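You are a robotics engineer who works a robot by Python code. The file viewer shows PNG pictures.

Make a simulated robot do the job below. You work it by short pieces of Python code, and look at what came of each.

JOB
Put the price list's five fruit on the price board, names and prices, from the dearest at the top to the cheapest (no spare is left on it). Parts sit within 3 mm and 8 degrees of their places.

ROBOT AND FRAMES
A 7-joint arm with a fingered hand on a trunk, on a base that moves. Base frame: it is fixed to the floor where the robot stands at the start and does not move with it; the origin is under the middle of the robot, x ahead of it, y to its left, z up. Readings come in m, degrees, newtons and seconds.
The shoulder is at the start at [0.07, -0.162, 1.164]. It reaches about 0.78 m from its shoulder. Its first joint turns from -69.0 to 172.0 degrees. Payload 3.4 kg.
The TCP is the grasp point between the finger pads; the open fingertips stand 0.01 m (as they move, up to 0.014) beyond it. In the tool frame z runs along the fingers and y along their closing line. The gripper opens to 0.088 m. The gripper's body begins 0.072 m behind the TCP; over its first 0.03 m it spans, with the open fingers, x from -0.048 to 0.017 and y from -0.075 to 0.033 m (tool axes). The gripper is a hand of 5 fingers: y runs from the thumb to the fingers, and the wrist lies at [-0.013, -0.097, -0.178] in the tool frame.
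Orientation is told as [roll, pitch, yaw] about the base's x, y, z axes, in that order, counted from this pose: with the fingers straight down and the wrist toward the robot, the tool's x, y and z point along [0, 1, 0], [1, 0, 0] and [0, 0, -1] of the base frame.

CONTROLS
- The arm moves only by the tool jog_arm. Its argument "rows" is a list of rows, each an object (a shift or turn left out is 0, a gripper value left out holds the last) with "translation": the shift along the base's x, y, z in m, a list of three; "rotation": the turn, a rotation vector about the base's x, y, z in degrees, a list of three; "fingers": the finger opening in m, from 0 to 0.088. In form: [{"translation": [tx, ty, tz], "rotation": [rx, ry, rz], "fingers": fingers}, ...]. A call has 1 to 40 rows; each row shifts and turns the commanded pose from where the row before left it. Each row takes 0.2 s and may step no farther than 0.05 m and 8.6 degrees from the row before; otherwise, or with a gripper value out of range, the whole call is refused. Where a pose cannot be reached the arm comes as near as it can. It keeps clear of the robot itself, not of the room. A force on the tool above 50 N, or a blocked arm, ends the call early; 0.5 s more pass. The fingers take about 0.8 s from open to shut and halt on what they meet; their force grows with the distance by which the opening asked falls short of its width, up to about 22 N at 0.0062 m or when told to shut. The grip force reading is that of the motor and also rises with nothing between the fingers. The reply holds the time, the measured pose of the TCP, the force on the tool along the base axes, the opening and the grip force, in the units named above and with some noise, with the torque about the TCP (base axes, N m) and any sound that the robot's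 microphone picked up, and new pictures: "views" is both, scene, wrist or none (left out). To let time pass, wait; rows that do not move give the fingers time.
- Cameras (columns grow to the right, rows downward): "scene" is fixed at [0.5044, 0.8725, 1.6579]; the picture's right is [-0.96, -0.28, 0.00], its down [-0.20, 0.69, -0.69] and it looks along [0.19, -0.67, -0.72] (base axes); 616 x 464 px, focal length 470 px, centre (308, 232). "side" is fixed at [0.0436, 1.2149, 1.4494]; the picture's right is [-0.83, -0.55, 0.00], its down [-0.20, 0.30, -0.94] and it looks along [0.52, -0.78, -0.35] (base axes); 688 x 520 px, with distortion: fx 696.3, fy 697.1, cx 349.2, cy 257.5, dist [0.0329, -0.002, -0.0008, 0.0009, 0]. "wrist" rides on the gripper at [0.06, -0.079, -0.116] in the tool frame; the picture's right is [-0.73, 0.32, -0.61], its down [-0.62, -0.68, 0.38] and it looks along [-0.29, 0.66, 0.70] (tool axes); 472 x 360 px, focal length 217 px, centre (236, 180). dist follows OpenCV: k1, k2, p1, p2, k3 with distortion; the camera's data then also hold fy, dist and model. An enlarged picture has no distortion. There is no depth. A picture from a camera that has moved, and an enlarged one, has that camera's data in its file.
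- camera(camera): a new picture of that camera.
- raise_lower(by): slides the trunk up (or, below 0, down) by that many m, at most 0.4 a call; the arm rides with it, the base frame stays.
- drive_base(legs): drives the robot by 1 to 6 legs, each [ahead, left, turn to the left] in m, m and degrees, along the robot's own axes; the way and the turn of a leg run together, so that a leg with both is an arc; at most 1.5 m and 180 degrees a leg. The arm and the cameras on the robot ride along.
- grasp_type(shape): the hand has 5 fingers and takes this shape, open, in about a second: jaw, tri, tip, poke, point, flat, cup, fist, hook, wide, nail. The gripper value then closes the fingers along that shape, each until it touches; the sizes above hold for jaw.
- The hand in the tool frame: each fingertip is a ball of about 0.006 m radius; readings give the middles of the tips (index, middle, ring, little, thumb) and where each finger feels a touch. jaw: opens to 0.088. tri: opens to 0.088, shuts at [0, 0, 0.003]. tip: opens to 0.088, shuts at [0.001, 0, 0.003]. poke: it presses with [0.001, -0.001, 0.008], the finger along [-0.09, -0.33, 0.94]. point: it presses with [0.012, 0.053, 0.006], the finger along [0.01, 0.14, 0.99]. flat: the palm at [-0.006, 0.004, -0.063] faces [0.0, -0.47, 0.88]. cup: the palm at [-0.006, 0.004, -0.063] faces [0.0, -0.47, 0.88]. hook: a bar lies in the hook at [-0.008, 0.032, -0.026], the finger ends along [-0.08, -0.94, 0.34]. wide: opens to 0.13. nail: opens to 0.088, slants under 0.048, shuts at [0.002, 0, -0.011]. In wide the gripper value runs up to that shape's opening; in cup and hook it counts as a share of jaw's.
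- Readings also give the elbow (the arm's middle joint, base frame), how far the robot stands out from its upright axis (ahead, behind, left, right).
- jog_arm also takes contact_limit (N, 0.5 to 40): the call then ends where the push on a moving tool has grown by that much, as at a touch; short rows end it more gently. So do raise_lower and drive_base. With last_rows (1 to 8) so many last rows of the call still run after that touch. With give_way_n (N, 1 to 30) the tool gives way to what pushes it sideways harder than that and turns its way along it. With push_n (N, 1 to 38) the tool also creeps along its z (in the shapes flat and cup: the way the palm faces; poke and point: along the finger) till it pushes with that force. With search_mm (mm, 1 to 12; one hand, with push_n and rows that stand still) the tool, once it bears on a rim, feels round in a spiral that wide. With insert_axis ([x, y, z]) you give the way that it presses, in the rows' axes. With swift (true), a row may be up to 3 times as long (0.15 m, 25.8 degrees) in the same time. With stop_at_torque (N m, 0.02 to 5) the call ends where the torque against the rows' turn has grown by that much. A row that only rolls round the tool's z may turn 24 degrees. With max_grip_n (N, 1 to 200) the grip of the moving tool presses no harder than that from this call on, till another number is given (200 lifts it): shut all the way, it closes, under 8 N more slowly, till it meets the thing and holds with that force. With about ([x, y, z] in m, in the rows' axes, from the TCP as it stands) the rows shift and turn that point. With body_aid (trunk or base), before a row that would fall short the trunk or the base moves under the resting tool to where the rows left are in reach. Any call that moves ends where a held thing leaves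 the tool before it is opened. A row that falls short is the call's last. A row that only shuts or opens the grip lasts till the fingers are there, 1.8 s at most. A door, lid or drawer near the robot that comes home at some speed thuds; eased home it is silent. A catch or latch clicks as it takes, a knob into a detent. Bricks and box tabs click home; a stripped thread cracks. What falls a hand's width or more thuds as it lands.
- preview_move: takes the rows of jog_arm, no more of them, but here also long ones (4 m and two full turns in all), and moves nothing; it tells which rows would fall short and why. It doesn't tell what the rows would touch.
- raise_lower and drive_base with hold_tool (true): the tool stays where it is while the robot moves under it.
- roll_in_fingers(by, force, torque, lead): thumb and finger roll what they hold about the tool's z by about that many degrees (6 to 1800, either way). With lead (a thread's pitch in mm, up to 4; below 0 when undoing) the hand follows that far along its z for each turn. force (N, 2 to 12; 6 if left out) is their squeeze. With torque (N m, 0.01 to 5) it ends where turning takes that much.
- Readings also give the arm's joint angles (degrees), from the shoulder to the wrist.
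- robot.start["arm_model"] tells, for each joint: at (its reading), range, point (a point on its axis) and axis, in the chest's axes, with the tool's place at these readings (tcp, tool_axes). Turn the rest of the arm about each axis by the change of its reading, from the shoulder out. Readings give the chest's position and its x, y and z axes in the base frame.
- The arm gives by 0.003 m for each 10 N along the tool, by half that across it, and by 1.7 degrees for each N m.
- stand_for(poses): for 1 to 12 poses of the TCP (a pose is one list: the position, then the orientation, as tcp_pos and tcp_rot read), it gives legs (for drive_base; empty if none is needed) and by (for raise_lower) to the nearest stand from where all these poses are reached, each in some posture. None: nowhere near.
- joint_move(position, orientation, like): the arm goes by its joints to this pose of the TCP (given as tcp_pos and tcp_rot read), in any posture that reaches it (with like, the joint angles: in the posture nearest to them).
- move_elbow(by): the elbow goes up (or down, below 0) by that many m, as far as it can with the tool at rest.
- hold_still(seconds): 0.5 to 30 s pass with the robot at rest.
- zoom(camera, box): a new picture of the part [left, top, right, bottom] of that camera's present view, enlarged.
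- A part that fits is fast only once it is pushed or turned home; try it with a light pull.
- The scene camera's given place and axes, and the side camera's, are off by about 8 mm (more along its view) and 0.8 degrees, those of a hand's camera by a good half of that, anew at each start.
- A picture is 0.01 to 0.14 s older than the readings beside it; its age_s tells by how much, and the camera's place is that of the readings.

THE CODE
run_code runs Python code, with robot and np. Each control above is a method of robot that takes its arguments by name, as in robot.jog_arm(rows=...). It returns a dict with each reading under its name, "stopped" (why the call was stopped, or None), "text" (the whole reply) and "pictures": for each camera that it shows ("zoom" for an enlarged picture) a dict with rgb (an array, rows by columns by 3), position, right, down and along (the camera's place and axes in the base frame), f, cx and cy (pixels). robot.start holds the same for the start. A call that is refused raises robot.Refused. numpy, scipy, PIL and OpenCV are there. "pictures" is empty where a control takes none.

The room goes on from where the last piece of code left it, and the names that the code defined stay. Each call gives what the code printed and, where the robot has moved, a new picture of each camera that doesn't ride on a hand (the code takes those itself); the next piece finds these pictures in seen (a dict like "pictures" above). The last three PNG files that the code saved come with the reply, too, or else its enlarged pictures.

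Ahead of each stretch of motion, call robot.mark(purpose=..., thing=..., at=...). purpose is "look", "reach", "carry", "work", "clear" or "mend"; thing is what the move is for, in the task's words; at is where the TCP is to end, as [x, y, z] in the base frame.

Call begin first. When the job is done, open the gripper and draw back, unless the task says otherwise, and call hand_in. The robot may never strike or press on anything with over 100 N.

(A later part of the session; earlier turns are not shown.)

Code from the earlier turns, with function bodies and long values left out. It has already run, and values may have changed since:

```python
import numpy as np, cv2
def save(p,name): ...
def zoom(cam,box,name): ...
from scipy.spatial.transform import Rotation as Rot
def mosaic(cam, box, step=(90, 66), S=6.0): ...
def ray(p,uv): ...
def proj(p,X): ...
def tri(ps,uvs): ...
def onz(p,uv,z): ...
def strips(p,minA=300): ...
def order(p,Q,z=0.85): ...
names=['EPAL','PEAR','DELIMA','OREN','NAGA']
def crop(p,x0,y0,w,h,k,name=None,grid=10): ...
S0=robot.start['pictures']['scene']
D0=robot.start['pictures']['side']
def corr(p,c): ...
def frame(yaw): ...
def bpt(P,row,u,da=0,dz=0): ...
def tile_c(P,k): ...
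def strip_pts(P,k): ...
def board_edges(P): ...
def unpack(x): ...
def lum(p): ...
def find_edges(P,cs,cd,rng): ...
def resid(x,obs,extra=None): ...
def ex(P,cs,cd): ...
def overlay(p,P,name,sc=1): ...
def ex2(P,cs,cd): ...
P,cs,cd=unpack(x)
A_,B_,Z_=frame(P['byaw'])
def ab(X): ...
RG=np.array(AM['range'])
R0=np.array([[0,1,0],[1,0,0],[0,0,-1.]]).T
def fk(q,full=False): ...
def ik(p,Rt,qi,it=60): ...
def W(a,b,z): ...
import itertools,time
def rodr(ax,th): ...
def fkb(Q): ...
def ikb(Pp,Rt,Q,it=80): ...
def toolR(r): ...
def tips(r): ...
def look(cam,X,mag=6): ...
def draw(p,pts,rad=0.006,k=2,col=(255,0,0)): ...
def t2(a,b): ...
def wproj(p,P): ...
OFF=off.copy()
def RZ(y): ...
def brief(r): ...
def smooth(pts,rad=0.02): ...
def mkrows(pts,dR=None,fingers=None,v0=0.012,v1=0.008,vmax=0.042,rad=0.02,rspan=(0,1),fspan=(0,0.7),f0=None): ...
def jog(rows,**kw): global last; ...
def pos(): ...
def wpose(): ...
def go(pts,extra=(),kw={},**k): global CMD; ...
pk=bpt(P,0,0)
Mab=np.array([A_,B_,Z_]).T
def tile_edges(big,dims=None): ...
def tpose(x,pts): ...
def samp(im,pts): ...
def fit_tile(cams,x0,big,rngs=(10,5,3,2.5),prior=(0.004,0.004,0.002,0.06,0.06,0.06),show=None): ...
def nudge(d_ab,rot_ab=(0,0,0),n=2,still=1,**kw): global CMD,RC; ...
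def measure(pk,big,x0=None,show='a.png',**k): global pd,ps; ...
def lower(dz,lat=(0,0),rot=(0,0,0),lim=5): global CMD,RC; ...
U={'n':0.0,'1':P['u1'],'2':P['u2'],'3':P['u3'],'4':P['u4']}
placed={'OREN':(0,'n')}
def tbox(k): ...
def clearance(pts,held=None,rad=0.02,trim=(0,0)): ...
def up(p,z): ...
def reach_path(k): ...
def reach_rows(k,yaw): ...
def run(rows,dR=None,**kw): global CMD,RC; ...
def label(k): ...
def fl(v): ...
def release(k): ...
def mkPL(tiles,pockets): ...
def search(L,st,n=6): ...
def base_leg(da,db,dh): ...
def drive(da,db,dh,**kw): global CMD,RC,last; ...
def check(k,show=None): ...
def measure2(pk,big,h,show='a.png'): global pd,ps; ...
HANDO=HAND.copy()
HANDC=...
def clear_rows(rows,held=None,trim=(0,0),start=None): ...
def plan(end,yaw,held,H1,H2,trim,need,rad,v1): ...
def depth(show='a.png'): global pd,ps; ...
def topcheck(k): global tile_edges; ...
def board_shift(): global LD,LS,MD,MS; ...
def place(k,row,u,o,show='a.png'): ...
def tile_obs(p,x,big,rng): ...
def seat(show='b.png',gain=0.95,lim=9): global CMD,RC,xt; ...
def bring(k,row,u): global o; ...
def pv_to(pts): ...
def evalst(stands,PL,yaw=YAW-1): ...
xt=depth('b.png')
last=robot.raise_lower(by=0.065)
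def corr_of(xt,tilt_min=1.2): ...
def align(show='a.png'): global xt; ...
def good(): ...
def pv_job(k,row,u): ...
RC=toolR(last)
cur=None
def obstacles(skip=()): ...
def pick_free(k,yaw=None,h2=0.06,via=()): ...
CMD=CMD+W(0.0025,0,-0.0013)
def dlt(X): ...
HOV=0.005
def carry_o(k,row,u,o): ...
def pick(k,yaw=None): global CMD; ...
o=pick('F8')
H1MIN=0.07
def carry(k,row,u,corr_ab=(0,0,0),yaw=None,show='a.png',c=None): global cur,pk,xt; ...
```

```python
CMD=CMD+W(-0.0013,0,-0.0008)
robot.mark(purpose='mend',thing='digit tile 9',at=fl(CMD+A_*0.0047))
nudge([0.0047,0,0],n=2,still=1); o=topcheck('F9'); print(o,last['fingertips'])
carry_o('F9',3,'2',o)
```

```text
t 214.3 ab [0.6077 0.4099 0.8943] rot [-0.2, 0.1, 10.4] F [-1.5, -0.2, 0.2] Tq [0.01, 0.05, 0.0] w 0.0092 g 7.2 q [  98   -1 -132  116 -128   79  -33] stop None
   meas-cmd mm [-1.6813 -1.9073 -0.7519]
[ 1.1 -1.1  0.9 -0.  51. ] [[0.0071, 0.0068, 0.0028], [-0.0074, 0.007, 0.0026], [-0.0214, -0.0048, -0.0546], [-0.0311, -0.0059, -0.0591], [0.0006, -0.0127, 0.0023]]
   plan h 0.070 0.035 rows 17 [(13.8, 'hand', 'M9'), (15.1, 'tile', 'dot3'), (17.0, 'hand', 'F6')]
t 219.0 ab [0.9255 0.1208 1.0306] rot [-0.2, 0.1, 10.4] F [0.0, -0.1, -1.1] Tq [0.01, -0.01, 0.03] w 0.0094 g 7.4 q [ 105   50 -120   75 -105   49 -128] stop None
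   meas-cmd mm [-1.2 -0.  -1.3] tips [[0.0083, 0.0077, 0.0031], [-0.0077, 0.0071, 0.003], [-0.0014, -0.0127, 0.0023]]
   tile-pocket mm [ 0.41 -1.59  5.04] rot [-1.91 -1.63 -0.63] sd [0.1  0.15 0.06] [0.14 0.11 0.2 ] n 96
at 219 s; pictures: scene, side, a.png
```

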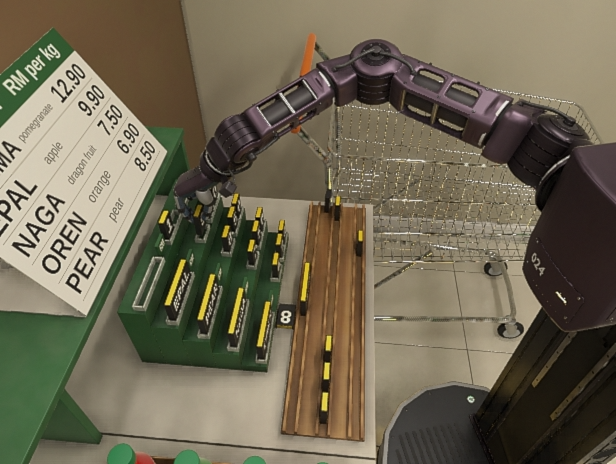

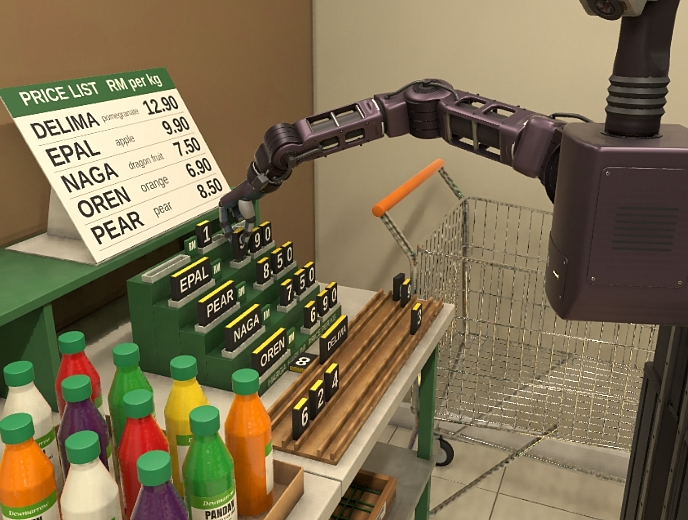

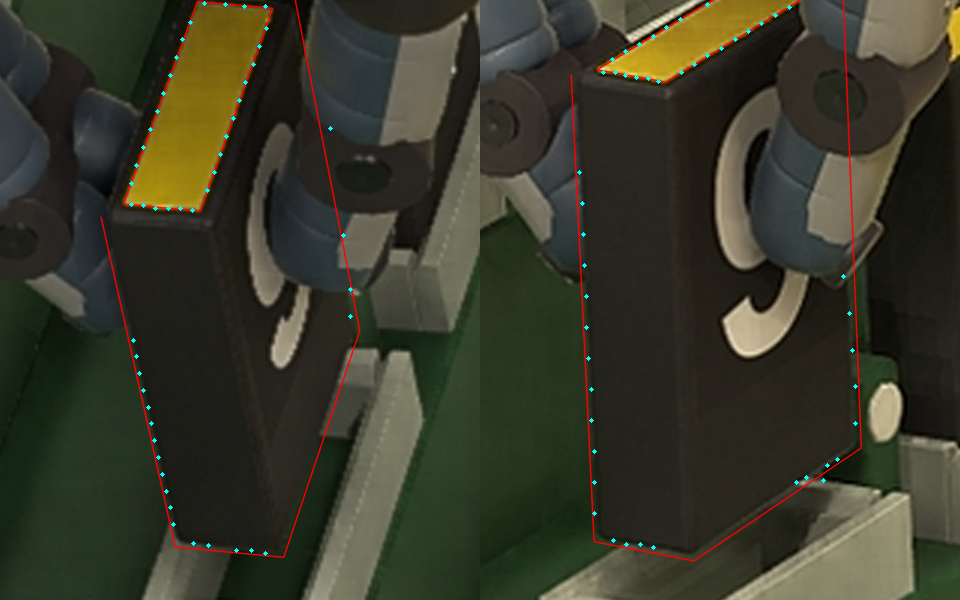

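```python
assert seat(show=None)
def Rh(psi,phi,pitch=0): return Mab@Rot.from_euler('z',psi,degrees=True).as_matrix()@Rot.from_euler('y',pitch,degrees=True).as_matrix()@Rot.from_euler('x',phi,degrees=True).as_matrix()@R0
ch=np.array(last['chest position']); hd0=27.3
seeds=np.array([[100,40,-120,90,-115,55,-110.],[100,20,-130,120,-135,70,-40],[100,90,-120,110,-130,45,-130],[60,20,-60,100,-90,40,-60],[40,10,-30,100,-60,30,-60],[60,30,-50,100,20,-40,60],[80,30,-90,100,60,-60,100]])
def margins(poses,stands=[(0,0,0,0)],sd=seeds[:3]):
    Pp=[];Rt=[];Q0=[]
    for da,db,dh,dz in stands:
        Rz=RZ(-(hd0+dh))
        for p,R in poses:
            for s in sd: Pp.append(Rz@(W(*p)-OFF-ch-W(da,db,dz))); Rt.append(Rz@R); Q0.append(s)
    Q,e,m,pts=ikb(np.array(Pp),np.array(Rt),np.array(Q0,float))
    sc=np.where(e<0.002,m.min(1),-e*1000-50).reshape(len(stands),len(poses),-1); j=sc.argmax(2)
    ix=np.arange(len(stands)*len(poses))*len(sd)+j.ravel()
    return sc.max(2),(m.argmin(1)+1)[ix].reshape(len(stands),-1),Q[ix].reshape(len(stands),-1,7)
print(ab(ch),last['joint angles'])
ps_=[((0.691,-0.113,0.89),Rh(-6.7,ph)) for ph in (0,30,45,55)]
s,j,Q=margins(ps_); print('flip',s.round(),j); print(Q.round())
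for a in (0.667,0.722):
    for b in (-0.06,0.0,0.06,0.12,0.18):
        s,j,Q=margins([((a,b,0.88),Rh(0,ph)) for ph in (-45,-35,0,45,55)]); print(a,b,s.round().astype(int),j,Q[0,0].round())
for ph in (-45,-30,0,30,45):
    s,j,Q=margins([((0.98,0.027,1.055),Rh(0,ph)),((0.98,0.027,1.09),Rh(0,ph))]); print('p44',ph,s.round(),j)
```

```text
seat [-0.79  0.34  0.02] [1.91 0.   0.  ]
t 220.7 ab [0.9248 0.12   1.0149] rot [1.6, 0.0, 10.4] F [1.8, 0.4, 0.2] Tq [-0.02, -0.02, 0.01] w 0.0095 g 6.8 q [ 102   50 -119   75 -106   46 -127] stop None
   meas-cmd mm [-1.1 -1.1 -0.7] tips [[0.0083, 0.0077, 0.0031], [-0.0077, 0.0071, 0.003], [-0.0004, -0.0124, 0.0022]]
   seated? mm [  0.    -0.09 -10.79] rot [ 0.01 -2.08 -0.96] n 81
[0.2287 0.2689 1.2287] [102.5, 50.4, -119.3, 74.7, -105.8, 45.6, -126.8]
flip [[23. 40. 21. 24.]] [[5 5 5 6]]
[[[  74.  102. -111.  107. -141.   27. -116.]
  [ -16.  102.  -51.   87. -124.  -30. -101.]
  [  21.   93.  -83.   74. -143.  -44.  -79.]
  [  33.   88.  -99.   64. -139.  -57.  -74.]]]
0.667 -0.06 [[ -9  -8  13  22 -24]] [[5 5 5 5 3]] [  84.   77. -137.  125. -173.   88. -100.]
0.667 0.0 [[-15  -7   3  34  28]] [[6 6 5 5 5]] [  93.   58. -150.  127. -161.   96.  -83.]
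0.667 0.06 [[-14 -11  -1  36  39]] [[6 6 5 4 5]] [  97.   36. -157.  127. -145.   95.  -66.]
0.667 0.12 [[-10  -9  -1 -38 -40]] [[3 6 5 3 3]] [  98.   19. -157.  124. -131.   91.  -58.]
0.667 0.18 [[-8 -5  2 10  3]] [[3 3 5 5 5]] [  99.    6. -155.  118. -120.   87.  -57.]
0.722 -0.06 [[ -3  -1  20  10 -26]] [[5 5 5 5 7]] [  86.   72. -134.  115. -167.   82. -103.]
0.722 0.0 [[ -7   0  12 -12  21]] [[6 6 5 7 5]] [  92.   58. -143.  117. -158.   88.  -92.]
0.722 0.06 [[-9 -4  9 29 29]] [[6 6 5 5 5]] [  96.   41. -150.  117. -146.   90.  -80.]
0.722 0.12 [[-7 -4  7 38 44]] [[6 6 5 4 4]] [  97.   26. -152.  114. -134.   88.  -72.]
0.722 0.18 [[-4 -2  8 33 38]] [[6 6 5 4 4]] [  98.   13. -151.  108. -123.   85.  -70.]
p44 -45 [[17. 15.]] [[6 6]]
p44 -30 [[23. 20.]] [[7 7]]
p44 0 [[6. 4.]] [[7 7]]
p44 30 [[-53. -54.]] [[7 7]]
p44 45 [[-70. -65.]] [[7 7]]
at 221 s; pictures: scene, side, 484_zoom.png, 485_zoom.png
```

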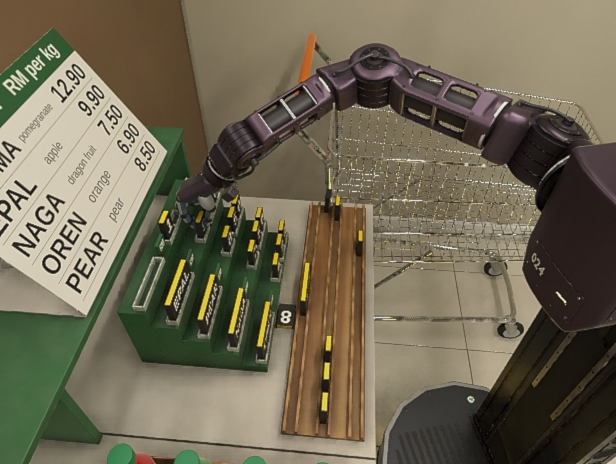

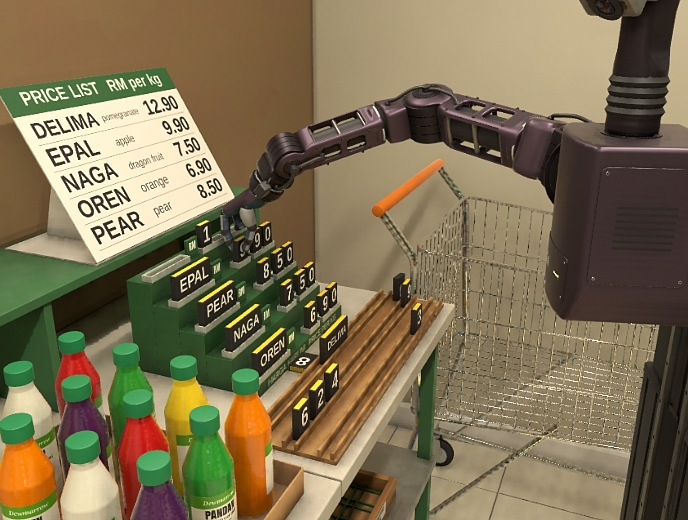

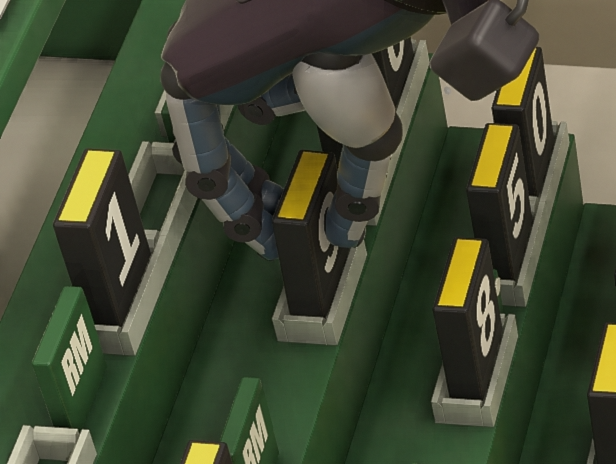

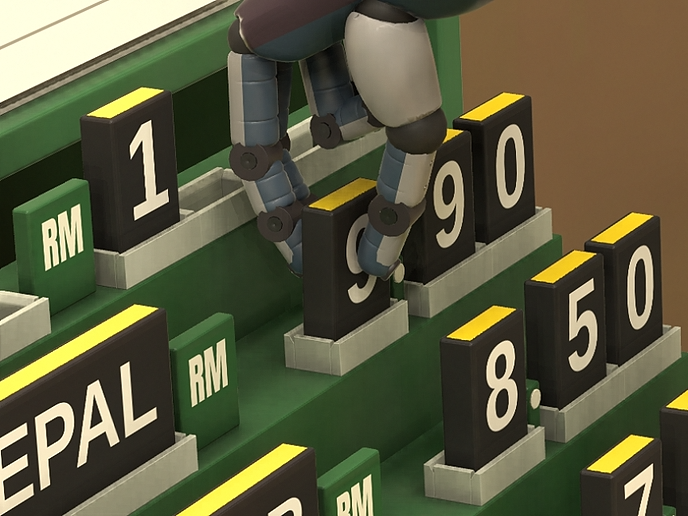

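```python
def family(p,R,stand=(0,0,0,0),n=300,seed=0):
    da,db,dh,dz=stand; Rz=RZ(-(hd0+dh)); rs=np.random.RandomState(seed); Q=RG[:,0]+rs.rand(n,7)*(RG[:,1]-RG[:,0]); c0=ch+W(da,db,dz)
    Pp=np.tile(Rz@(W(*p)-OFF-c0),(n,1)); Rt=np.tile(Rz@R,(n,1,1))
    for k in range(60):
        t,Rr,pts,axs=fkb(Q); e=np.c_[Pp-t,0.3*Rot.from_matrix(Rt@Rr.transpose(0,2,1)).as_rotvec()]
        J=np.concatenate([np.cross(axs,t[:,None]-pts),0.3*axs],2).transpose(0,2,1)
        dq=np.einsum('nij,nj->ni',J.transpose(0,2,1)@np.linalg.inv(J@J.transpose(0,2,1)+1e-4*np.eye(6)),e); dq*=np.minimum(1,0.4/np.maximum(abs(dq).max(1),1e-9))[:,None]
        Q=np.clip(Q+np.degrees(dq),RG[:,0],RG[:,1])
    ok=np.linalg.norm(e,axis=1)<0.001; Q=Q[ok]; el=ab(pts[ok,3]@Rz+c0+OFF); wr=ab(pts[ok,5]@Rz+c0+OFF); return Q,el,wr
for ph in (30,45,55):
    Q,el,wr=family((0.691,-0.113,0.89),Rh(-6.7,ph),n=500); m=(Q[:,4]<0)&(Q[:,2]<30); Q,el,wr=Q[m],el[m],wr[m]; i=np.argsort(Q[:,0]); print('phi',ph,len(Q))
    for j in i[np.linspace(0,len(i)-1,9).astype(int)]: print('  ',Q[j].round().astype(int),el[j].round(2),wr[j].round(2))
zs=robot.zoom(camera='side',box=[360,130,560,330])['pictures']['zoom']; save(zs,'a.png'); zc=robot.zoom(camera='scene',box=[270,100,470,250])['pictures']['zoom']; save(zc,'b.png')
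cS,cD=corr(S0,cs),corr(D0,cd)
for nm,a,b in [('handle L',(295,129),(378,210)),('basket corner',(332,171),(418,247)),('post',(329,160),(414,255))]: X,e=tri([cS,cD],[a,b]); print(nm,ab(X),e)
```

```text
phi 30 72
   [ -66  124  -38   87  -86  -61 -112] [ 0.57 -0.08  1.27] [ 0.58 -0.2   1.04]
   [  -4  101  -59   87 -131  -27  -97] [ 0.45 -0.15  1.26] [ 0.58 -0.2   1.04]
   [  10  100  -70   87 -139  -25  -91] [ 0.44 -0.16  1.25] [ 0.58 -0.2   1.04]
   [  45   99  -98   87 -157  -21  -77] [ 0.42 -0.16  1.24] [ 0.58 -0.2   1.04]
   [  55   99 -106   87 -164  -21  -72] [ 0.41 -0.17  1.23] [ 0.58 -0.2   1.04]
   [  55   99 -106   87 -164  -21  -72] [ 0.41 -0.17  1.23] [ 0.58 -0.2   1.04]
   [  91  103 -131   87  -16   21  134] [ 0.38 -0.17  1.21] [ 0.58 -0.2   1.04]
   [ 121  114 -143   87  -58   31  164] [ 0.35 -0.16  1.15] [ 0.58 -0.2   1.04]
   [ 169  146 -125   87 -112   81  169] [ 0.37 -0.06  0.98] [ 0.58 -0.2   1.04]
phi 45 79
   [ -66  108  -24   74 -108  -61  -94] [ 0.51 -0.12  1.24] [ 0.58 -0.24  1.01]
   [-52  69  25  74 -25  41 140] [ 0.37 -0.16  1.14] [ 0.58 -0.24  1.01]
   [-42  61  30  74 -45  47 152] [ 0.35 -0.15  1.11] [ 0.58 -0.24  1.01]
   [  -3   94  -61   74 -140  -45  -81] [ 0.45 -0.16  1.22] [ 0.58 -0.24  1.01]
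   [  40   93 -101   74 -145  -43  -78] [ 0.44 -0.16  1.21] [ 0.58 -0.24  1.01]
   [  78   94 -134   74 -152  -41  -74] [ 0.43 -0.16  1.21] [ 0.58 -0.24  1.01]
   [  95   96 -147   74 -159  -40  -70] [ 0.42 -0.16  1.2 ] [ 0.58 -0.24  1.01]
   [  95   96 -147   74 -159  -40  -70] [ 0.42 -0.16  1.2 ] [ 0.58 -0.24  1.01]
   [ 169  143 -126   74  -97   81  165] [ 0.38 -0.07  0.99] [ 0.58 -0.24  1.01]
phi 55 91
   [ -43   80   -4   64 -164  -52  -61] [ 0.41 -0.16  1.16] [ 0.58 -0.25  0.98]
   [ -41   82  -11   64 -157  -53  -65] [ 0.42 -0.16  1.17] [ 0.58 -0.25  0.98]
   [ -36   84  -20   64 -152  -54  -68] [ 0.43 -0.16  1.18] [ 0.58 -0.25  0.98]
   [  -7   87  -55   64 -144  -56  -72] [ 0.44 -0.16  1.18] [ 0.58 -0.25  0.98]
   [  43   87 -109   64 -138  -58  -75] [ 0.45 -0.15  1.19] [ 0.58 -0.25  0.98]
   [  76   86 -147   64 -133  -60  -77] [ 0.46 -0.15  1.19] [ 0.58 -0.25  0.98]
   [  76   86 -147   64 -133  -60  -77] [ 0.46 -0.15  1.19] [ 0.58 -0.25  0.98]
   [ 154  128 -147   64  -55   63  155] [ 0.36 -0.12  1.06] [ 0.58 -0.25  0.98]
   [ 169  140 -129   64  -85   81  162] [ 0.38 -0.08  1.  ] [ 0.58 -0.25  0.98]
handle L [ 0.7825 -0.222   1.0061] 0.0005559754236182875
basket corner [ 0.6758 -0.1468  0.952 ] 0.012593161724008425
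post [ 0.6973 -0.233   0.9084] 0.0005749262088460496
at 221 s; pictures: a.png, b.png
```

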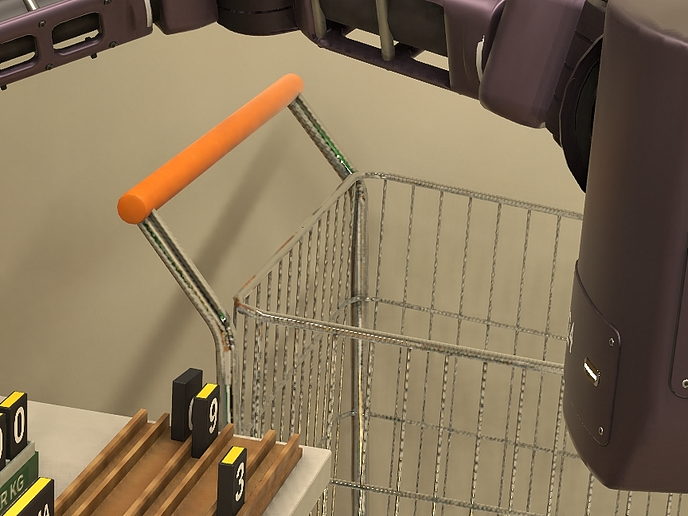

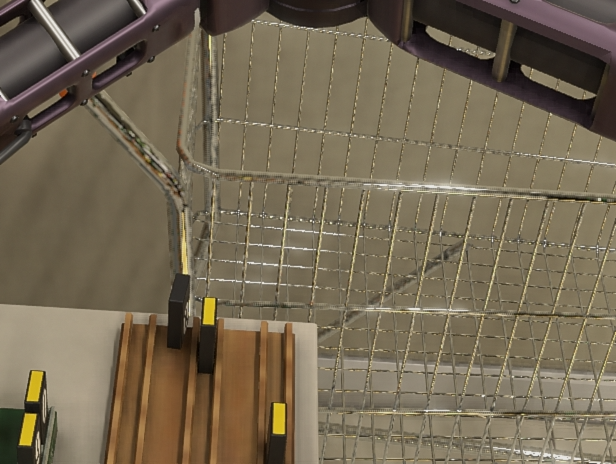

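```python
placed['F9']=(3,'2')
BODY=np.array([(0.008,0.028,-0.058,.009),(-0.008,0.032,-0.058,.009),(-0.024,0.028,-0.058,.009),(-0.038,0.022,-0.058,.009),(0.008,0.03,-0.043,.008),(-0.008,0.035,-0.043,.008),(0.004,0,-0.078,.014),(-0.035,0,-0.078,.014),(0.003,-0.03,-0.09,.016),(-0.03,-0.03,-0.09,.018),(0,-0.033,-0.055,.014),(-0.013,-0.058,-0.115,.034),(-0.013,-0.078,-0.147,.04),(-0.013,-0.097,-0.178,.05),(0.062,-0.085,-0.122,.022),(0.035,-0.08,-0.13,.012),(-0.032,0.0,-0.04,.006),(-0.021,0.011,-0.031,.006)])
def handmodel(w):
    s=(w-0.008)/0.022; H=HANDC[:-1]+(HANDO[:-1]-HANDC[:-1])*s; H[:3,1]=np.array([1,1,-1])*(w/2+0.006); return np.vstack([H,BODY])
def world(skip=()):
    O=obstacles(skip); O['trolley']=(np.array([0.0,-0.8,0.5]),np.array([0.705,-0.228,0.925]))
    O['post']=(np.array([0.69,-0.25,0.5]),np.array([0.75,-0.222,0.975])); O['handle']=(np.array([0.74,-0.8,0.94]),np.array([0.80,-0.215,1.025]))
    O['table']=(np.array([0.578,-0.138,0.8]),np.array([1.3,0.9,0.847])); O['rack']=(np.array([0.596,-0.118,0.8]),np.array([0.738,0.452,0.854]))
    for i,a in enumerate((0.6117,0.6667,0.7217)):
        for s in (-1,1): O['rail%d%+d'%(i,s)]=(np.array([a+s*0.0095-0.0027,-0.118,0.8]),np.array([a+s*0.0095+0.0027,0.452,0.8622]))
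    return O
def hclear(poses,w,skip=(),n=3,H=None,O=None):
    H=handmodel(w) if H is None else H; O=world(skip) if O is None else O; hp=np.array([np.array(p)+H[:,:3]@(Mab.T@R).T for p,R in poses]); out=[]
    for k,(lo,hi) in O.items():
        d=np.linalg.norm(np.maximum(0,np.maximum(lo-hp,hp-hi)),axis=2)-H[:,3]; i=np.unravel_index(d.argmin(),d.shape); out.append((round(float(d.min())*1000,1),k,int(i[1]),int(i[0])))
    return sorted(out)[:n]
print('G1',hclear([((0.692,-0.113,0.892),Rh(-6.7,47))],0.026,['flip0'],5))
cands=[(a,b,psi) for a in (0.722,0.765,0.79) for b in (-0.09,-0.06,-0.03,0.0,0.04) for psi in (-15,0,15) if (a>0.73 and b<-0.04) or (a<0.73 and psi==0)]
for a,b,psi in cands:
    z=(0.854 if a<0.73 else 0.847)+0.024
    p1=((a,b+0.009,z),Rh(psi,-43)); p2=((a,b-0.009,z),Rh(psi,47))
    s,j,Q=margins([p1,((a,b,z+0.04),p1[1]),p2,((a,b,z+0.04),p2[1])])
    print(a,b,psi,s.round().astype(int)[0],j[0],hclear([p1],0.024,['flip0'],2),hclear([p2],0.026,['flip0'],2))
print('p44',hclear([((0.981,0.034,1.047),Rh(0,-43))],0.02))
```

```text
G1 [(5.2, 'M0', 2, 0), (12.4, 'trolley', 23, 0), (15.6, 'post', 19, 0), (15.9, 'rail2-1', 1, 0), (21.9, 'rail1+1', 2, 0)]
0.722 -0.09 0 [-4 -2 14  2] [5 5 5 5] [(4.7, 'rail2+1', 0, 0), (4.9, 'F2', 26, 0)] [(4.6, 'rail2+1', 1, 0), (5.5, 'trolley', 24, 0)]
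0.722 -0.06 0 [-2 -2 12  5] [5 6 5 5] [(4.7, 'rail2+1', 0, 0), (8.9, 'rail2-1', 2, 0)] [(2.4, 'M0', 11, 0), (4.6, 'rail2+1', 1, 0)]
0.722 -0.03 0 [ -4  -6 -20   7] [6 6 7 5] [(4.7, 'rail2+1', 0, 0), (8.9, 'rail2-1', 2, 0)] [(2.4, 'M0', 11, 0), (4.6, 'rail2+1', 1, 0)]
0.722 0.0 0 [ -7  -8 -15   7] [6 6 7 5] [(4.7, 'rail2+1', 0, 0), (8.9, 'rail2-1', 2, 0)] [(4.3, 'M0', 21, 0), (4.6, 'rail2+1', 1, 0)]
0.722 0.04 0 [-8 -9 21  8] [6 6 5 5] [(4.7, 'rail2+1', 0, 0), (8.9, 'rail2-1', 2, 0)] [(4.6, 'rail2+1', 1, 0), (5.8, 'M0', 21, 0)]
0.765 -0.09 -15 [ 3  1 25 13] [6 6 5 5] [(8.7, 'rail2+1', 2, 0), (11.0, 'table', 0, 0)] [(3.3, 'post', 24, 0), (8.6, 'rail2+1', 2, 0)]
0.765 -0.09 0 [ 0  2 17  6] [5 5 5 5] [(8.5, 'rail2+1', 2, 0), (11.0, 'table', 0, 0)] [(-32.7, 'post', 24, 0), (-1.1, 'trolley', 24, 0)]
0.765 -0.09 15 [-13  -8 -66   4] [5 5 7 6] [(9.4, 'rail2+1', 2, 0), (11.0, 'table', 0, 0)] [(-40.0, 'post', 24, 0), (-20.8, 'handle', 23, 0)]
0.765 -0.06 -15 [ 1 -2 28 18] [6 6 5 5] [(-5.4, 'M5', 18, 0), (2.6, 'DELIMA', 26, 0)] [(8.6, 'rail2+1', 2, 0), (10.1, 'table', 1, 0)]
0.765 -0.06 0 [ 2  4 16  4] [5 5 5 5] [(4.1, 'M5', 18, 0), (8.5, 'rail2+1', 2, 0)] [(-22.8, 'post', 25, 0), (7.7, 'rail2+1', 2, 0)]
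0.765 -0.06 15 [-11  -7   6   6] [5 5 6 5] [(0.8, 'M5', 12, 0), (9.4, 'rail2+1', 2, 0)] [(-42.1, 'post', 25, 0), (-17.3, 'handle', 25, 0)]
0.79 -0.09 -15 [ 6  4 23 12] [6 6 5 5] [(10.4, 'M5', 20, 0), (11.0, 'table', 0, 0)] [(-16.3, 'post', 25, 0), (10.1, 'table', 1, 0)]
0.79 -0.09 0 [ 3  5 17 10] [5 5 6 5] [(11.0, 'table', 0, 0), (21.1, 'M5', 18, 0)] [(-42.1, 'post', 25, 0), (-12.0, 'handle', 24, 0)]
0.79 -0.09 15 [-10  -5 -80 -59] [5 5 7 7] [(11.0, 'table', 0, 0), (23.5, 'M5', 18, 0)] [(-42.3, 'handle', 25, 0), (-40.0, 'post', 24, 0)]
0.79 -0.06 -15 [ 3  1 25 14] [6 6 5 5] [(-0.9, 'M5', 20, 0), (2.8, 'step1', 12, 0)] [(3.5, 'post', 25, 0), (10.1, 'table', 1, 0)]
0.79 -0.06 0 [ 5  6 17  8] [5 5 5 5] [(-7.1, 'M5', 18, 0), (-1.3, 'step1', 12, 0)] [(-34.0, 'post', 25, 0), (-2.5, 'handle', 25, 0)]
0.79 -0.06 15 [ -8  -4 -60   9] [5 5 7 5] [(-3.6, 'M5', 18, 0), (7.6, 'step1', 16, 0)] [(-42.3, 'handle', 25, 0), (-42.1, 'post', 25, 0)]
p44 [(11.2, 'shelf', 7, 0), (12.4, 'rim4', 0, 0), (21.9, 'step4', 0, 0)]
at 221 s; pictures: none, as the robot has not moved
```

```python
def flipset(a,b,p43phi=0):
    z=0.878
    return [((0.692,-0.113,0.892),Rh(-6.7,47)),((a,b+0.009,z),Rh(0,-43)),((a,b+0.009,z+0.03),Rh(0,-43)),((a,b-0.009,z),Rh(0,47)),((0.981,0.034,1.047),Rh(0,-43)),((0.981,0.034,1.09),Rh(0,-43)),((0.668,-0.081,0.892),Rh(0,p43phi)),((0.981,0.069,1.05),Rh(0,p43phi)),((0.981,0.069,1.095),Rh(0,p43phi))]
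st=list(itertools.product([-0.06,-0.03,0],[-0.06,0,0.06],[-10,0,10],[-0.13,-0.065,0]))
t0=time.time()
for a,b in [(0.722,0.10),(0.722,0.0),(0.667,0.12)]:
    s,j,Q=margins(flipset(a,b),st,seeds[[0,2]]); print(a,b)
    for i in list(np.argsort(-s.min(1))[:4])+[st.index((0,0,0,-0.065)),st.index((0,0,0,-0.13))]: print('  ',st[i],s[i].round().astype(int),j[i])
print(time.time()-t0)
```

```text
0.722 0.1
   (0, -0.06, 0, -0.13) [ 5 -4 -3 20 10  9 11 14  6] [7 3 3 4 6 6 4 7 7]
   (0, -0.06, 0, -0.065) [-3 -4 -4 27 12 11 14 21 16] [7 3 3 4 6 6 4 7 7]
   (0, -0.06, 0, 0) [34 -4 -4 36 14 13 10 25 22] [5 6 6 4 6 6 5 7 7]
   (0, -0.06, -10, -0.065) [-6 -1  0 31 11  1 16 10 -2] [3 3 3 4 7 7 4 7 7]
   (0, 0, 0, -0.065) [-13  -7  -7  34  15  14  23  11   7] [7 6 6 4 6 6 4 7 7]
   (0, 0, 0, -0.13) [-5 -6 -6 20 13  6 20  4 -6] [7 6 3 7 7 7 4 7 7]
0.722 0.0
   (0, -0.06, -10, -0.065) [-6 -4 -3  8 11  1 16 10 -2] [3 6 6 7 7 7 4 7 7]
   (-0.03, 0, 10, 0) [23 -4 -7 30 20 18 26  6  4] [6 6 6 5 6 6 5 7 7]
   (0, -0.06, 0, 0) [34 -8 -8 26 14 13 10 25 22] [5 6 6 5 6 6 5 7 7]
   (0, -0.06, 0, -0.13) [ 5 -9 -9  9 10  9 11 14  6] [7 6 6 7 6 6 4 7 7]
   (0, 0, 0, -0.065) [-13 -10 -11  -4  15  14  23  11   7] [7 6 6 7 6 6 4 7 7]
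   (0, 0, 0, -0.13) [ -5 -12 -13   3  13   6  20   4  -6] [7 6 6 7 7 7 4 7 7]
0.667 0.12
   (0, -0.06, 0, -0.13) [ 5 -4 -3  7 10  9 11 14  6] [7 3 3 4 6 6 4 7 7]
   (0, -0.06, -10, -0.065) [-6 -2 -1 18 11  1 16 10 -2] [3 3 3 4 7 7 4 7 7]
   (0, -0.06, 0, 0) [34 -7 -7  8 14 13 10 25 22] [5 3 3 5 6 6 5 7 7]
   (0, 0, 0, -0.13) [-5 -8 -8 14 13  6 20  4 -6] [7 3 3 4 7 7 4 7 7]
   (0, 0, 0, -0.065) [-13 -10  -9   7  15  14  23  11   7] [7 3 3 3 6 6 4 7 7]
   (0, 0, 0, -0.13) [-5 -8 -8 14 13  6 20  4 -6] [7 3 3 4 7 7 4 7 7]
3.1797289848327637
at 221 s; pictures: none, as the robot has not moved
```

```python
CMD=CMD+W(-0.0007,0,-0.0005)
bring('M8',4,'2')
```

```text
plan h 0.046 0.068 rows 15 [(8.8, 'hand', 'M8'), (8.9, 'hand', 'F9'), (12.3, 'hand', 'F6')]
t 222.0 ab [0.9242 0.1198 1.0147] rot [1.6, 0.0, 10.4] F [-1.7, -0.2, 0.2] Tq [0.0, -0.05, -0.03] w 0.0173 g 0.0 q [ 102   50 -119   75 -106   46 -127] stop None
t 227.1 ab [0.659  0.356  0.8964] rot [-0.3, 0.1, 10.2] F [-0.5, 0.6, 0.4] Tq [0.0, -0.01, 0.04] w 0.0088 g 7.7 q [  98   12 -135  118 -135   75  -39] stop None
   meas-cmd mm [-1.7 -0.6  0.5] tips [[0.0065, 0.0075, 0.0033], [-0.0065, 0.0088, 0.0027], [0.0001, -0.0132, 0.0016]]
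   F9 top off mm [ 0.  -0.1 -0.1 -0.5 60. ]
   M8 top off mm [-4.3 -0.1  0.3 -0.1 48. ]
Traceback (most recent call last):
  File "code82", line 3, in <module>
    bring('M8',4,'2')
    ~~~~~^^^^^^^^^^^^
  File "code55", line 21, in bring
    o=pick(k); carry_o(k,row,u,o)
               ~~~~~~~^^^^^^^^^^^
  File "code71", line 7, in carry_o
    if abs(o[0])>3: raise RuntimeError('leans in the grip')
                    ^^^^^^^^^^^^^^^^^^^^^^^^^^^^^^^^^^^^^^^
RuntimeError: leans in the grip
at 227 s; pictures: scene, side, 493_zoom.png, 494_zoom.png, 495_zoom.png
```

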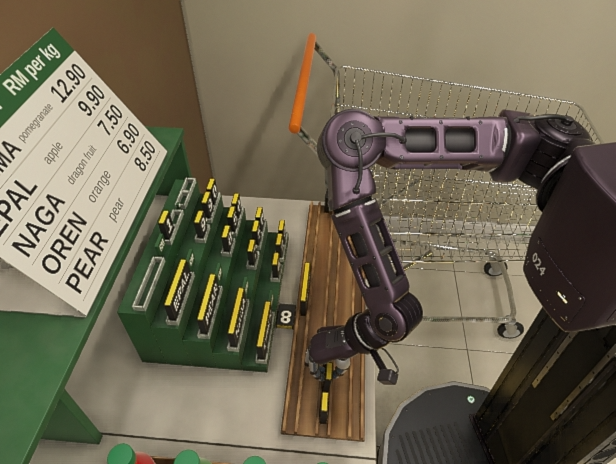

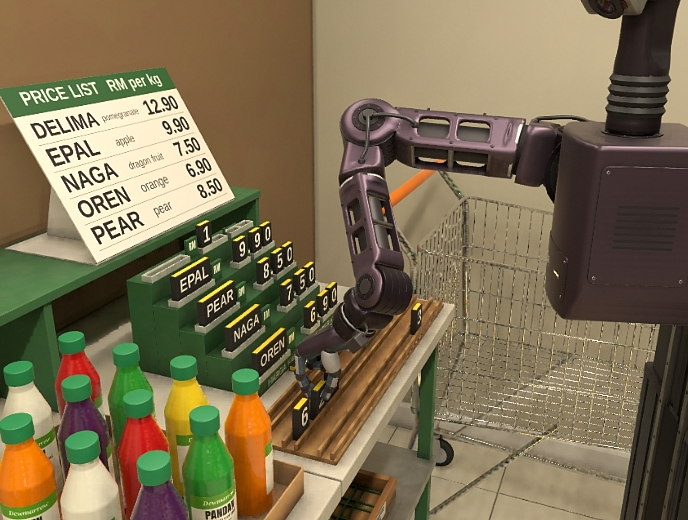

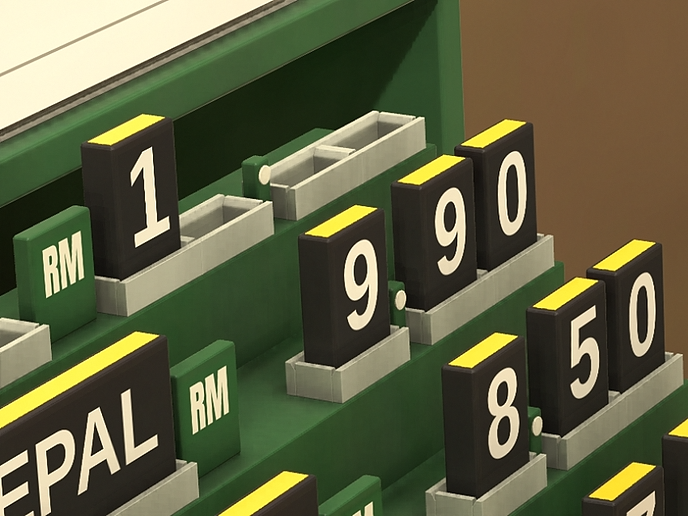

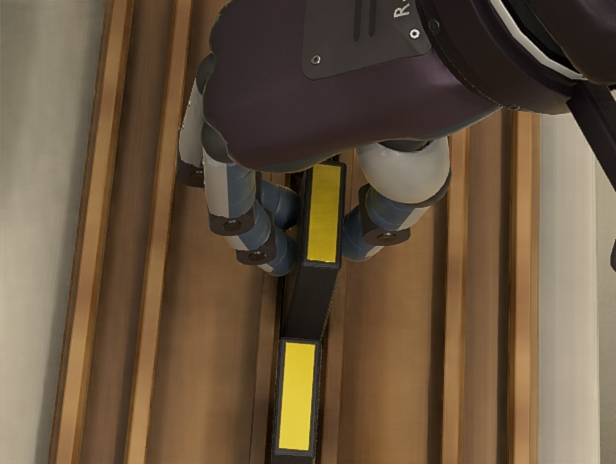

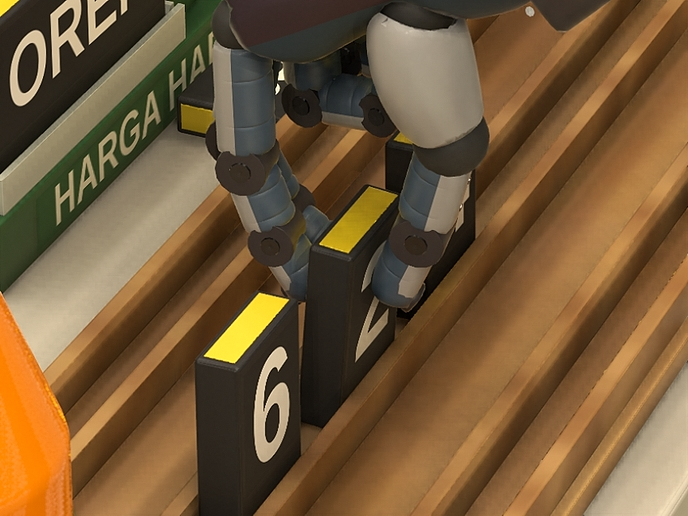

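```python
def carry_o(k,row,u,o,show='a.png'):
    global pk,cur,xt,CMD
    if abs(o[0])>7: raise RuntimeError('leans in the grip')
    pre=-A_*o[0]/1000*0.65 if abs(o[0])>2.2 else np.zeros(3)
    e=ab(pos()-CMD); d=ab(dlt(CMD)-dlt(bpt(P,row,U[u])))
    cor=np.array((0.6*e[0]+d[0],0.5*e[1]-o[1]/1000+d[1],0.6*e[2]-o[2]/1000))
    cur=(k,row,u); pk=bpt(P,row,U[u]); lo,hi=tbox(k); c=Mab@np.r_[(lo[:2]+hi[:2])/2,lo[2]]
    C0=CMD.copy(); CMD=CMD+pre; end=CMD+(pk+[0,0,HOV]-c)+Mab@cor
    yaw=Rot.from_matrix(RC@R0.T).as_euler('xyz',degrees=True)[2]
    try: rows,dR=plan(end,yaw,k,np.arange(H1MIN,0.2,0.01),np.arange(0.035,0.08,0.01),(0.012,0.02),9,[0.028,0.02],0.003)
    finally: CMD=C0
    if np.any(pre): rows=[dict(translation=fl(pre)),dict(translation=[0,0,0.001])]+rows; rows[2]['translation'][2]-=0.001
    pv=robot.preview_move(rows=rows)['text']
    if not pv.startswith('every row'): print(pv); raise RuntimeError('reach')
    robot.mark(purpose='carry',thing=label(k),at=fl(end-[0,0,0.015]))
    r=run(rows+[dict(translation=[0,0,0])],dR)
    if r['stopped']: raise RuntimeError('stopped')
    xt=measure2(pk,k in names,HOV,show); return xt
carry_o('M8',4,'2',o)
```

```text
plan h 0.140 0.075 rows 19 [(8.1, 'tile', 'F6'), (21.8, 'hand', 'F6'), (24.8, 'hand', 'M7')]
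t 231.9 ab [0.9717 0.1196 1.0694] rot [-0.3, 0.1, 10.2] F [-0.3, -0.4, -0.3] Tq [0.01, -0.03, 0.0] w 0.0075 g 6.5 q [ 105   40 -119   54  -90   49 -145] stop None
   meas-cmd mm [-2.5 -0.6 -0.7] tips [[0.0079, 0.0081, 0.0037], [-0.0064, 0.0077, 0.0023], [0.0006, -0.0124, 0.0023]]
   tile-pocket mm [ 0.01 -1.17  3.16] rot [-1.02 -0.89 -2.78] sd [0.17 0.19 0.06] [0.17 0.18 0.23] n 76
at 232 s; pictures: scene, side, a.png
```

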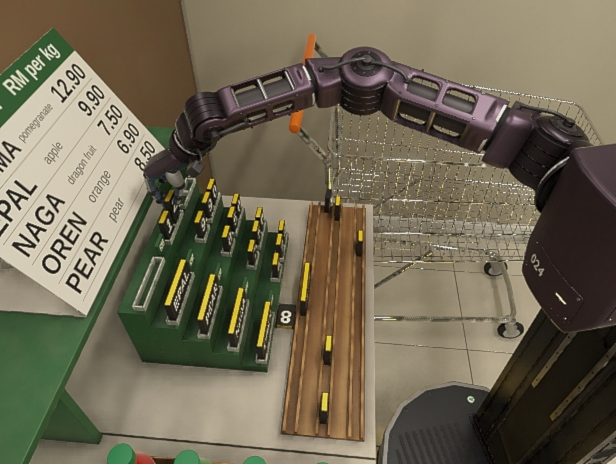

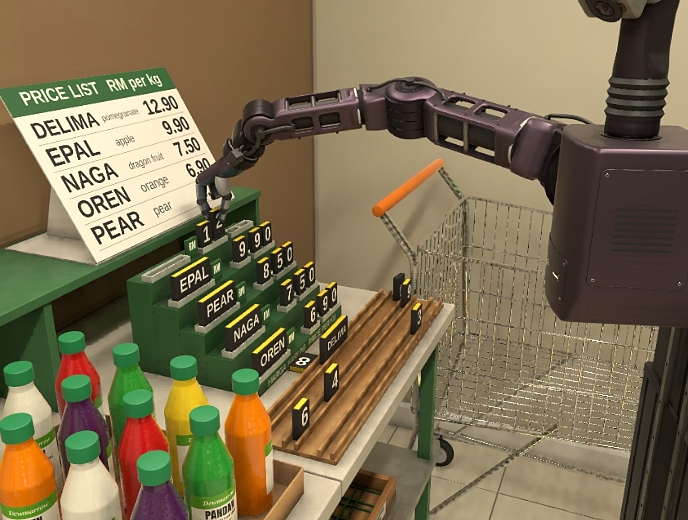

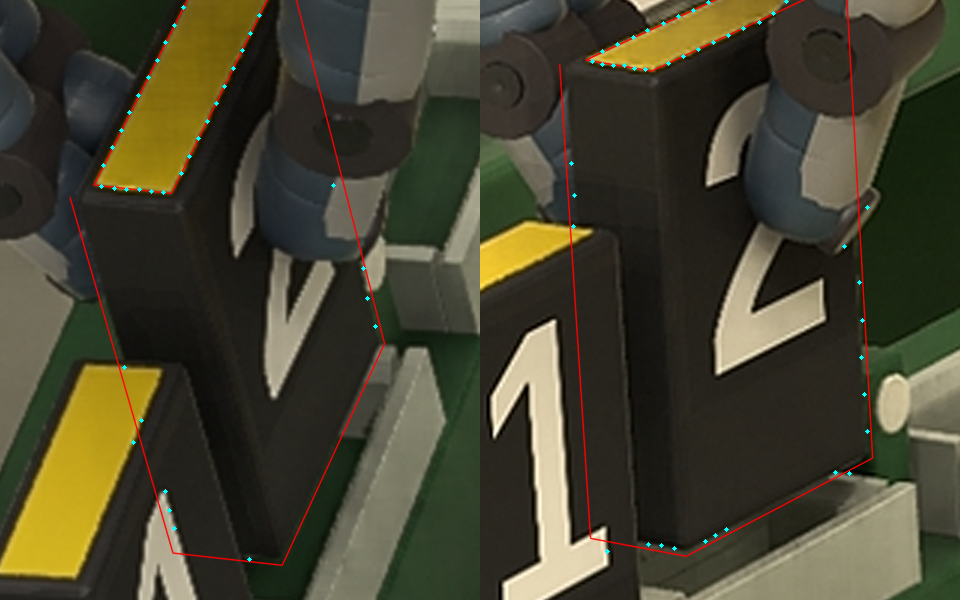

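```python
CMD=CMD+W(-0.0013,0,0)
assert seat(show='b.png')
bring('DELIMA',4,'n')
```

```text
seat [-0.4   0.38  0.01] [1.02 0.   2.78]
t 233.7 ab [0.9735 0.1189 1.0543] rot [0.7, -0.1, 13.3] F [0.9, -0.1, -0.1] Tq [-0.03, 0.01, 0.0] w 0.0082 g 7.5 q [ 103   41 -120   53  -86   46 -150] stop None
   meas-cmd mm [ 0.9 -1.7 -1.4] tips [[0.0072, 0.008, 0.0035], [-0.0064, 0.0077, 0.0023], [0.0006, -0.0124, 0.0023]]
   seated? mm [ -0.31   0.28 -10.66] rot [ 0.82 -0.46 -0.04] n 69
   plan h 0.046 0.078 rows 13 [(8.8, 'hand', 'M8'), (9.7, 'hand', 'DELIMA'), (14.3, 'hand', 'F6')]
t 235.0 ab [0.9737 0.1186 1.0544] rot [0.8, -0.2, 13.2] F [-0.1, -0.2, 1.0] Tq [0.0, -0.01, 0.02] w 0.0174 g 0.1 q [ 103   41 -120   53  -86   46 -150] stop None
t 240.4 ab [0.715  0.1618 0.8987] rot [0.0, -0.1, 10.3] F [0.3, -0.9, 0.3] Tq [-0.01, 0.01, -0.01] w 0.0087 g 6.2 q [  88   62 -124  125 -154   66  -75] stop None
   meas-cmd mm [ 0.2 -2.   2.8] tips [[0.007, 0.0111, 0.0026], [-0.0081, 0.0106, 0.0033], [-0.0004, -0.0098, 0.0024]]
   M8 top off mm [ 0.5 -0.3 -0.2 -0.4 60. ]
   DELIMA top off mm [ 3.9 -0.   0.3 -0.2 41. ]
   plan h 0.070 0.075 rows 15 [(12.6, 'tile', 'RM4'), (25.5, 'hand', 'M2'), (30.2, 'tile', 'EPAL')]
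t 244.7 ab [0.9709 0.2744 1.0701] rot [0.0, 0.0, 10.3] F [0.8, -1.0, -1.2] Tq [0.02, -0.01, 0.0] w 0.0088 g 7.4 q [  98   22 -105   45 -102   59 -133] stop None
   meas-cmd mm [-0.  -2.1 -1.4] tips [[0.0077, 0.0103, 0.0028], [-0.0075, 0.0094, 0.0023], [-0.0004, -0.0098, 0.0024]]
   tile-pocket mm [-0.39 -1.03 -1.79] rot [-0.84 -0.16 -0.61] sd [0.12 0.13 0.08] [0.09 0.15 0.06] n 83
at 245 s; pictures: scene, side, b.png, a.png
```

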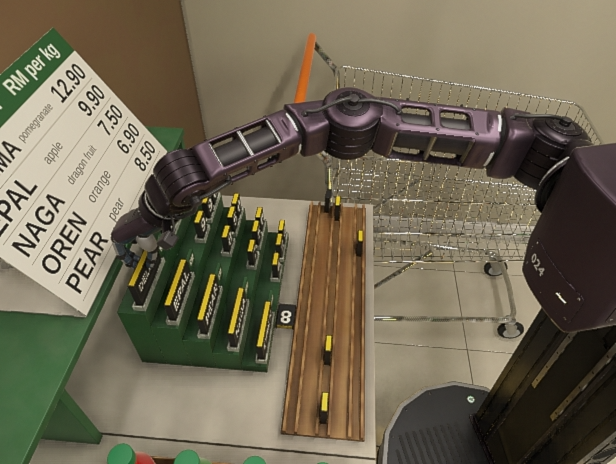

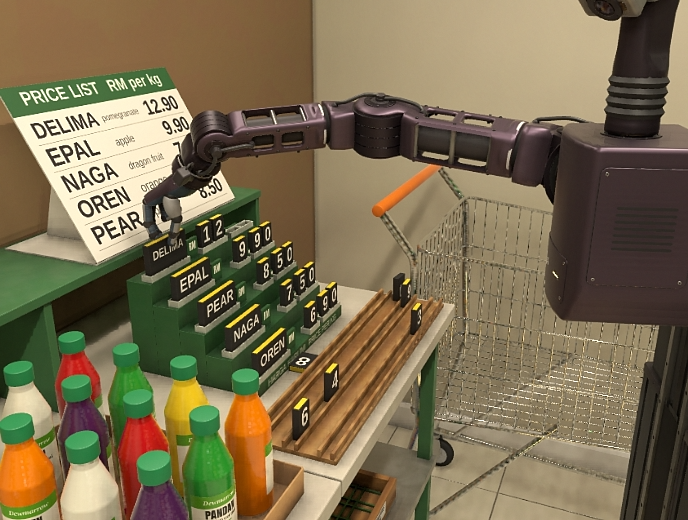

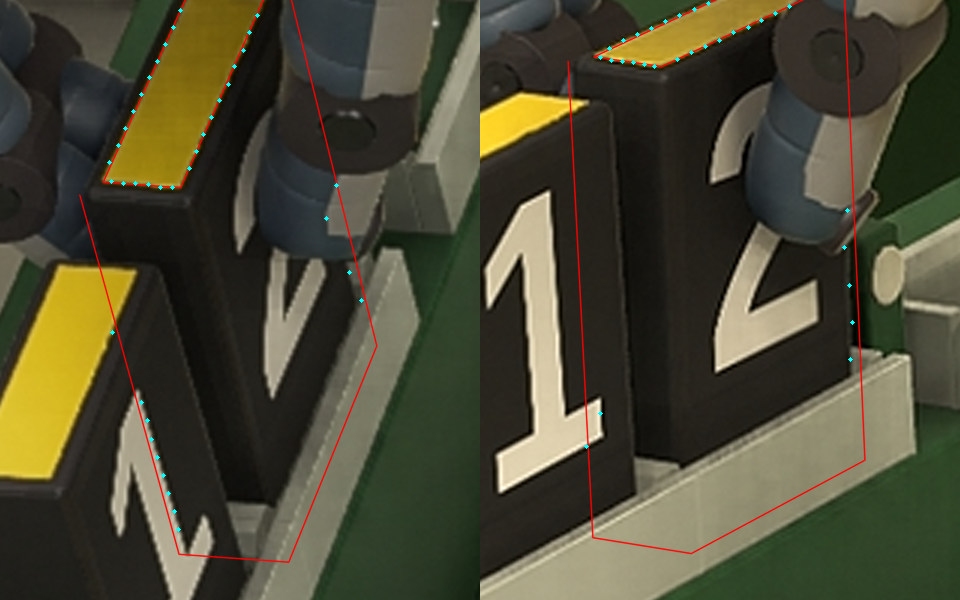

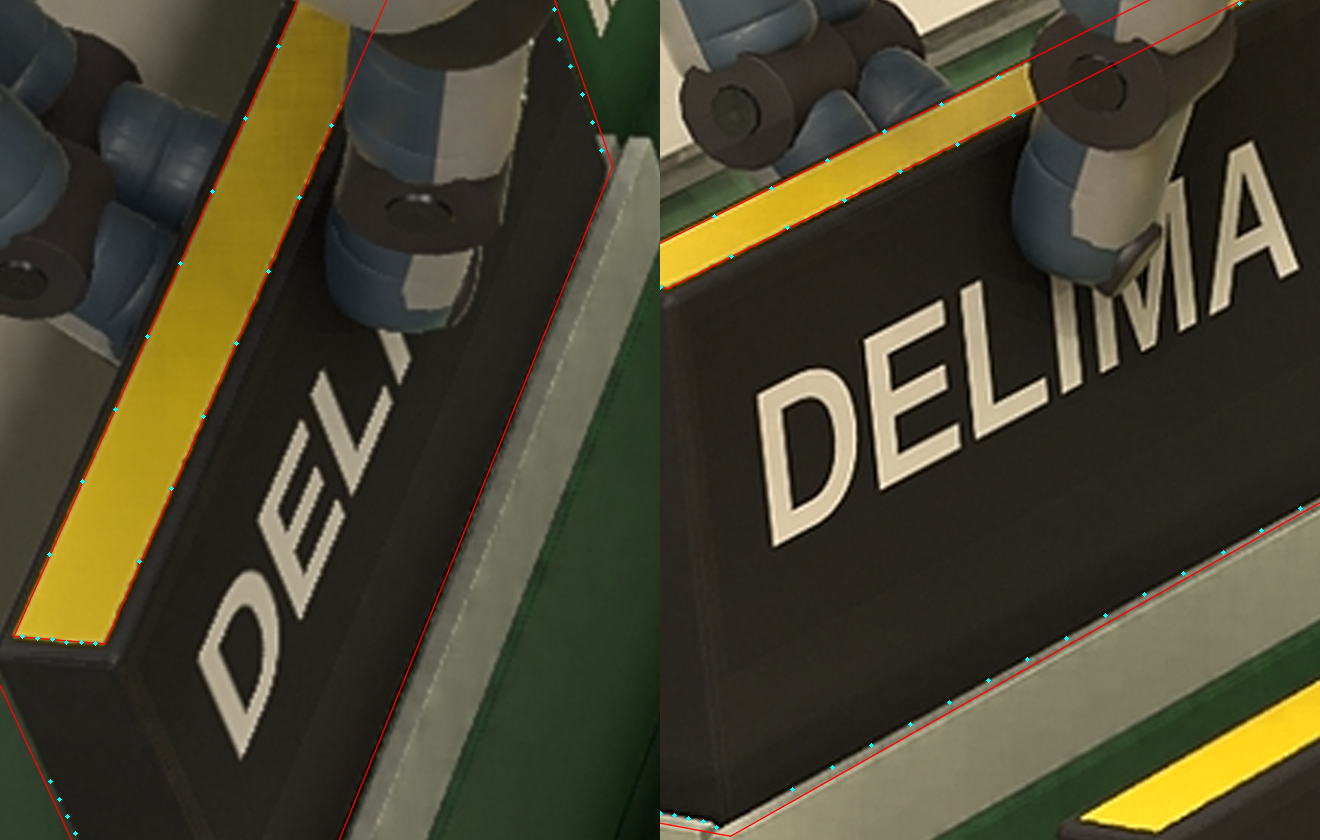

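```python
rows=[dict(translation=fl(W(0.0002,0.0005,0)),rotation=fl(A_*0.8+Z_*0.5))]+[dict(translation=[0,0,-z]) for z in (0.002,0.0028,0.003,0.002)]
run(rows,Rot.from_rotvec(np.radians(A_*0.8+Z_*0.5)).as_matrix(),contact_limit=8); xt=depth('b.png')
```

```text
t 246.1 ab [0.9707 0.2764 1.0621] rot [0.4, 0.0, 10.8] F [1.6, 0.1, 2.1] Tq [-0.01, 0.02, 0.0] w 0.0088 g 6.3 q [  97   22 -105   46 -103   57 -133] stop None
   meas-cmd mm [-0.4 -0.5  0.4] tips [[0.0077, 0.0103, 0.0028], [-0.0075, 0.0094, 0.0023], [-0.0004, -0.0098, 0.0024]]
   seated? mm [ -0.27   0.12 -11.05] rot [-0.1  -1.19  0.05] n 67
at 246 s; pictures: scene, side, b.png
```

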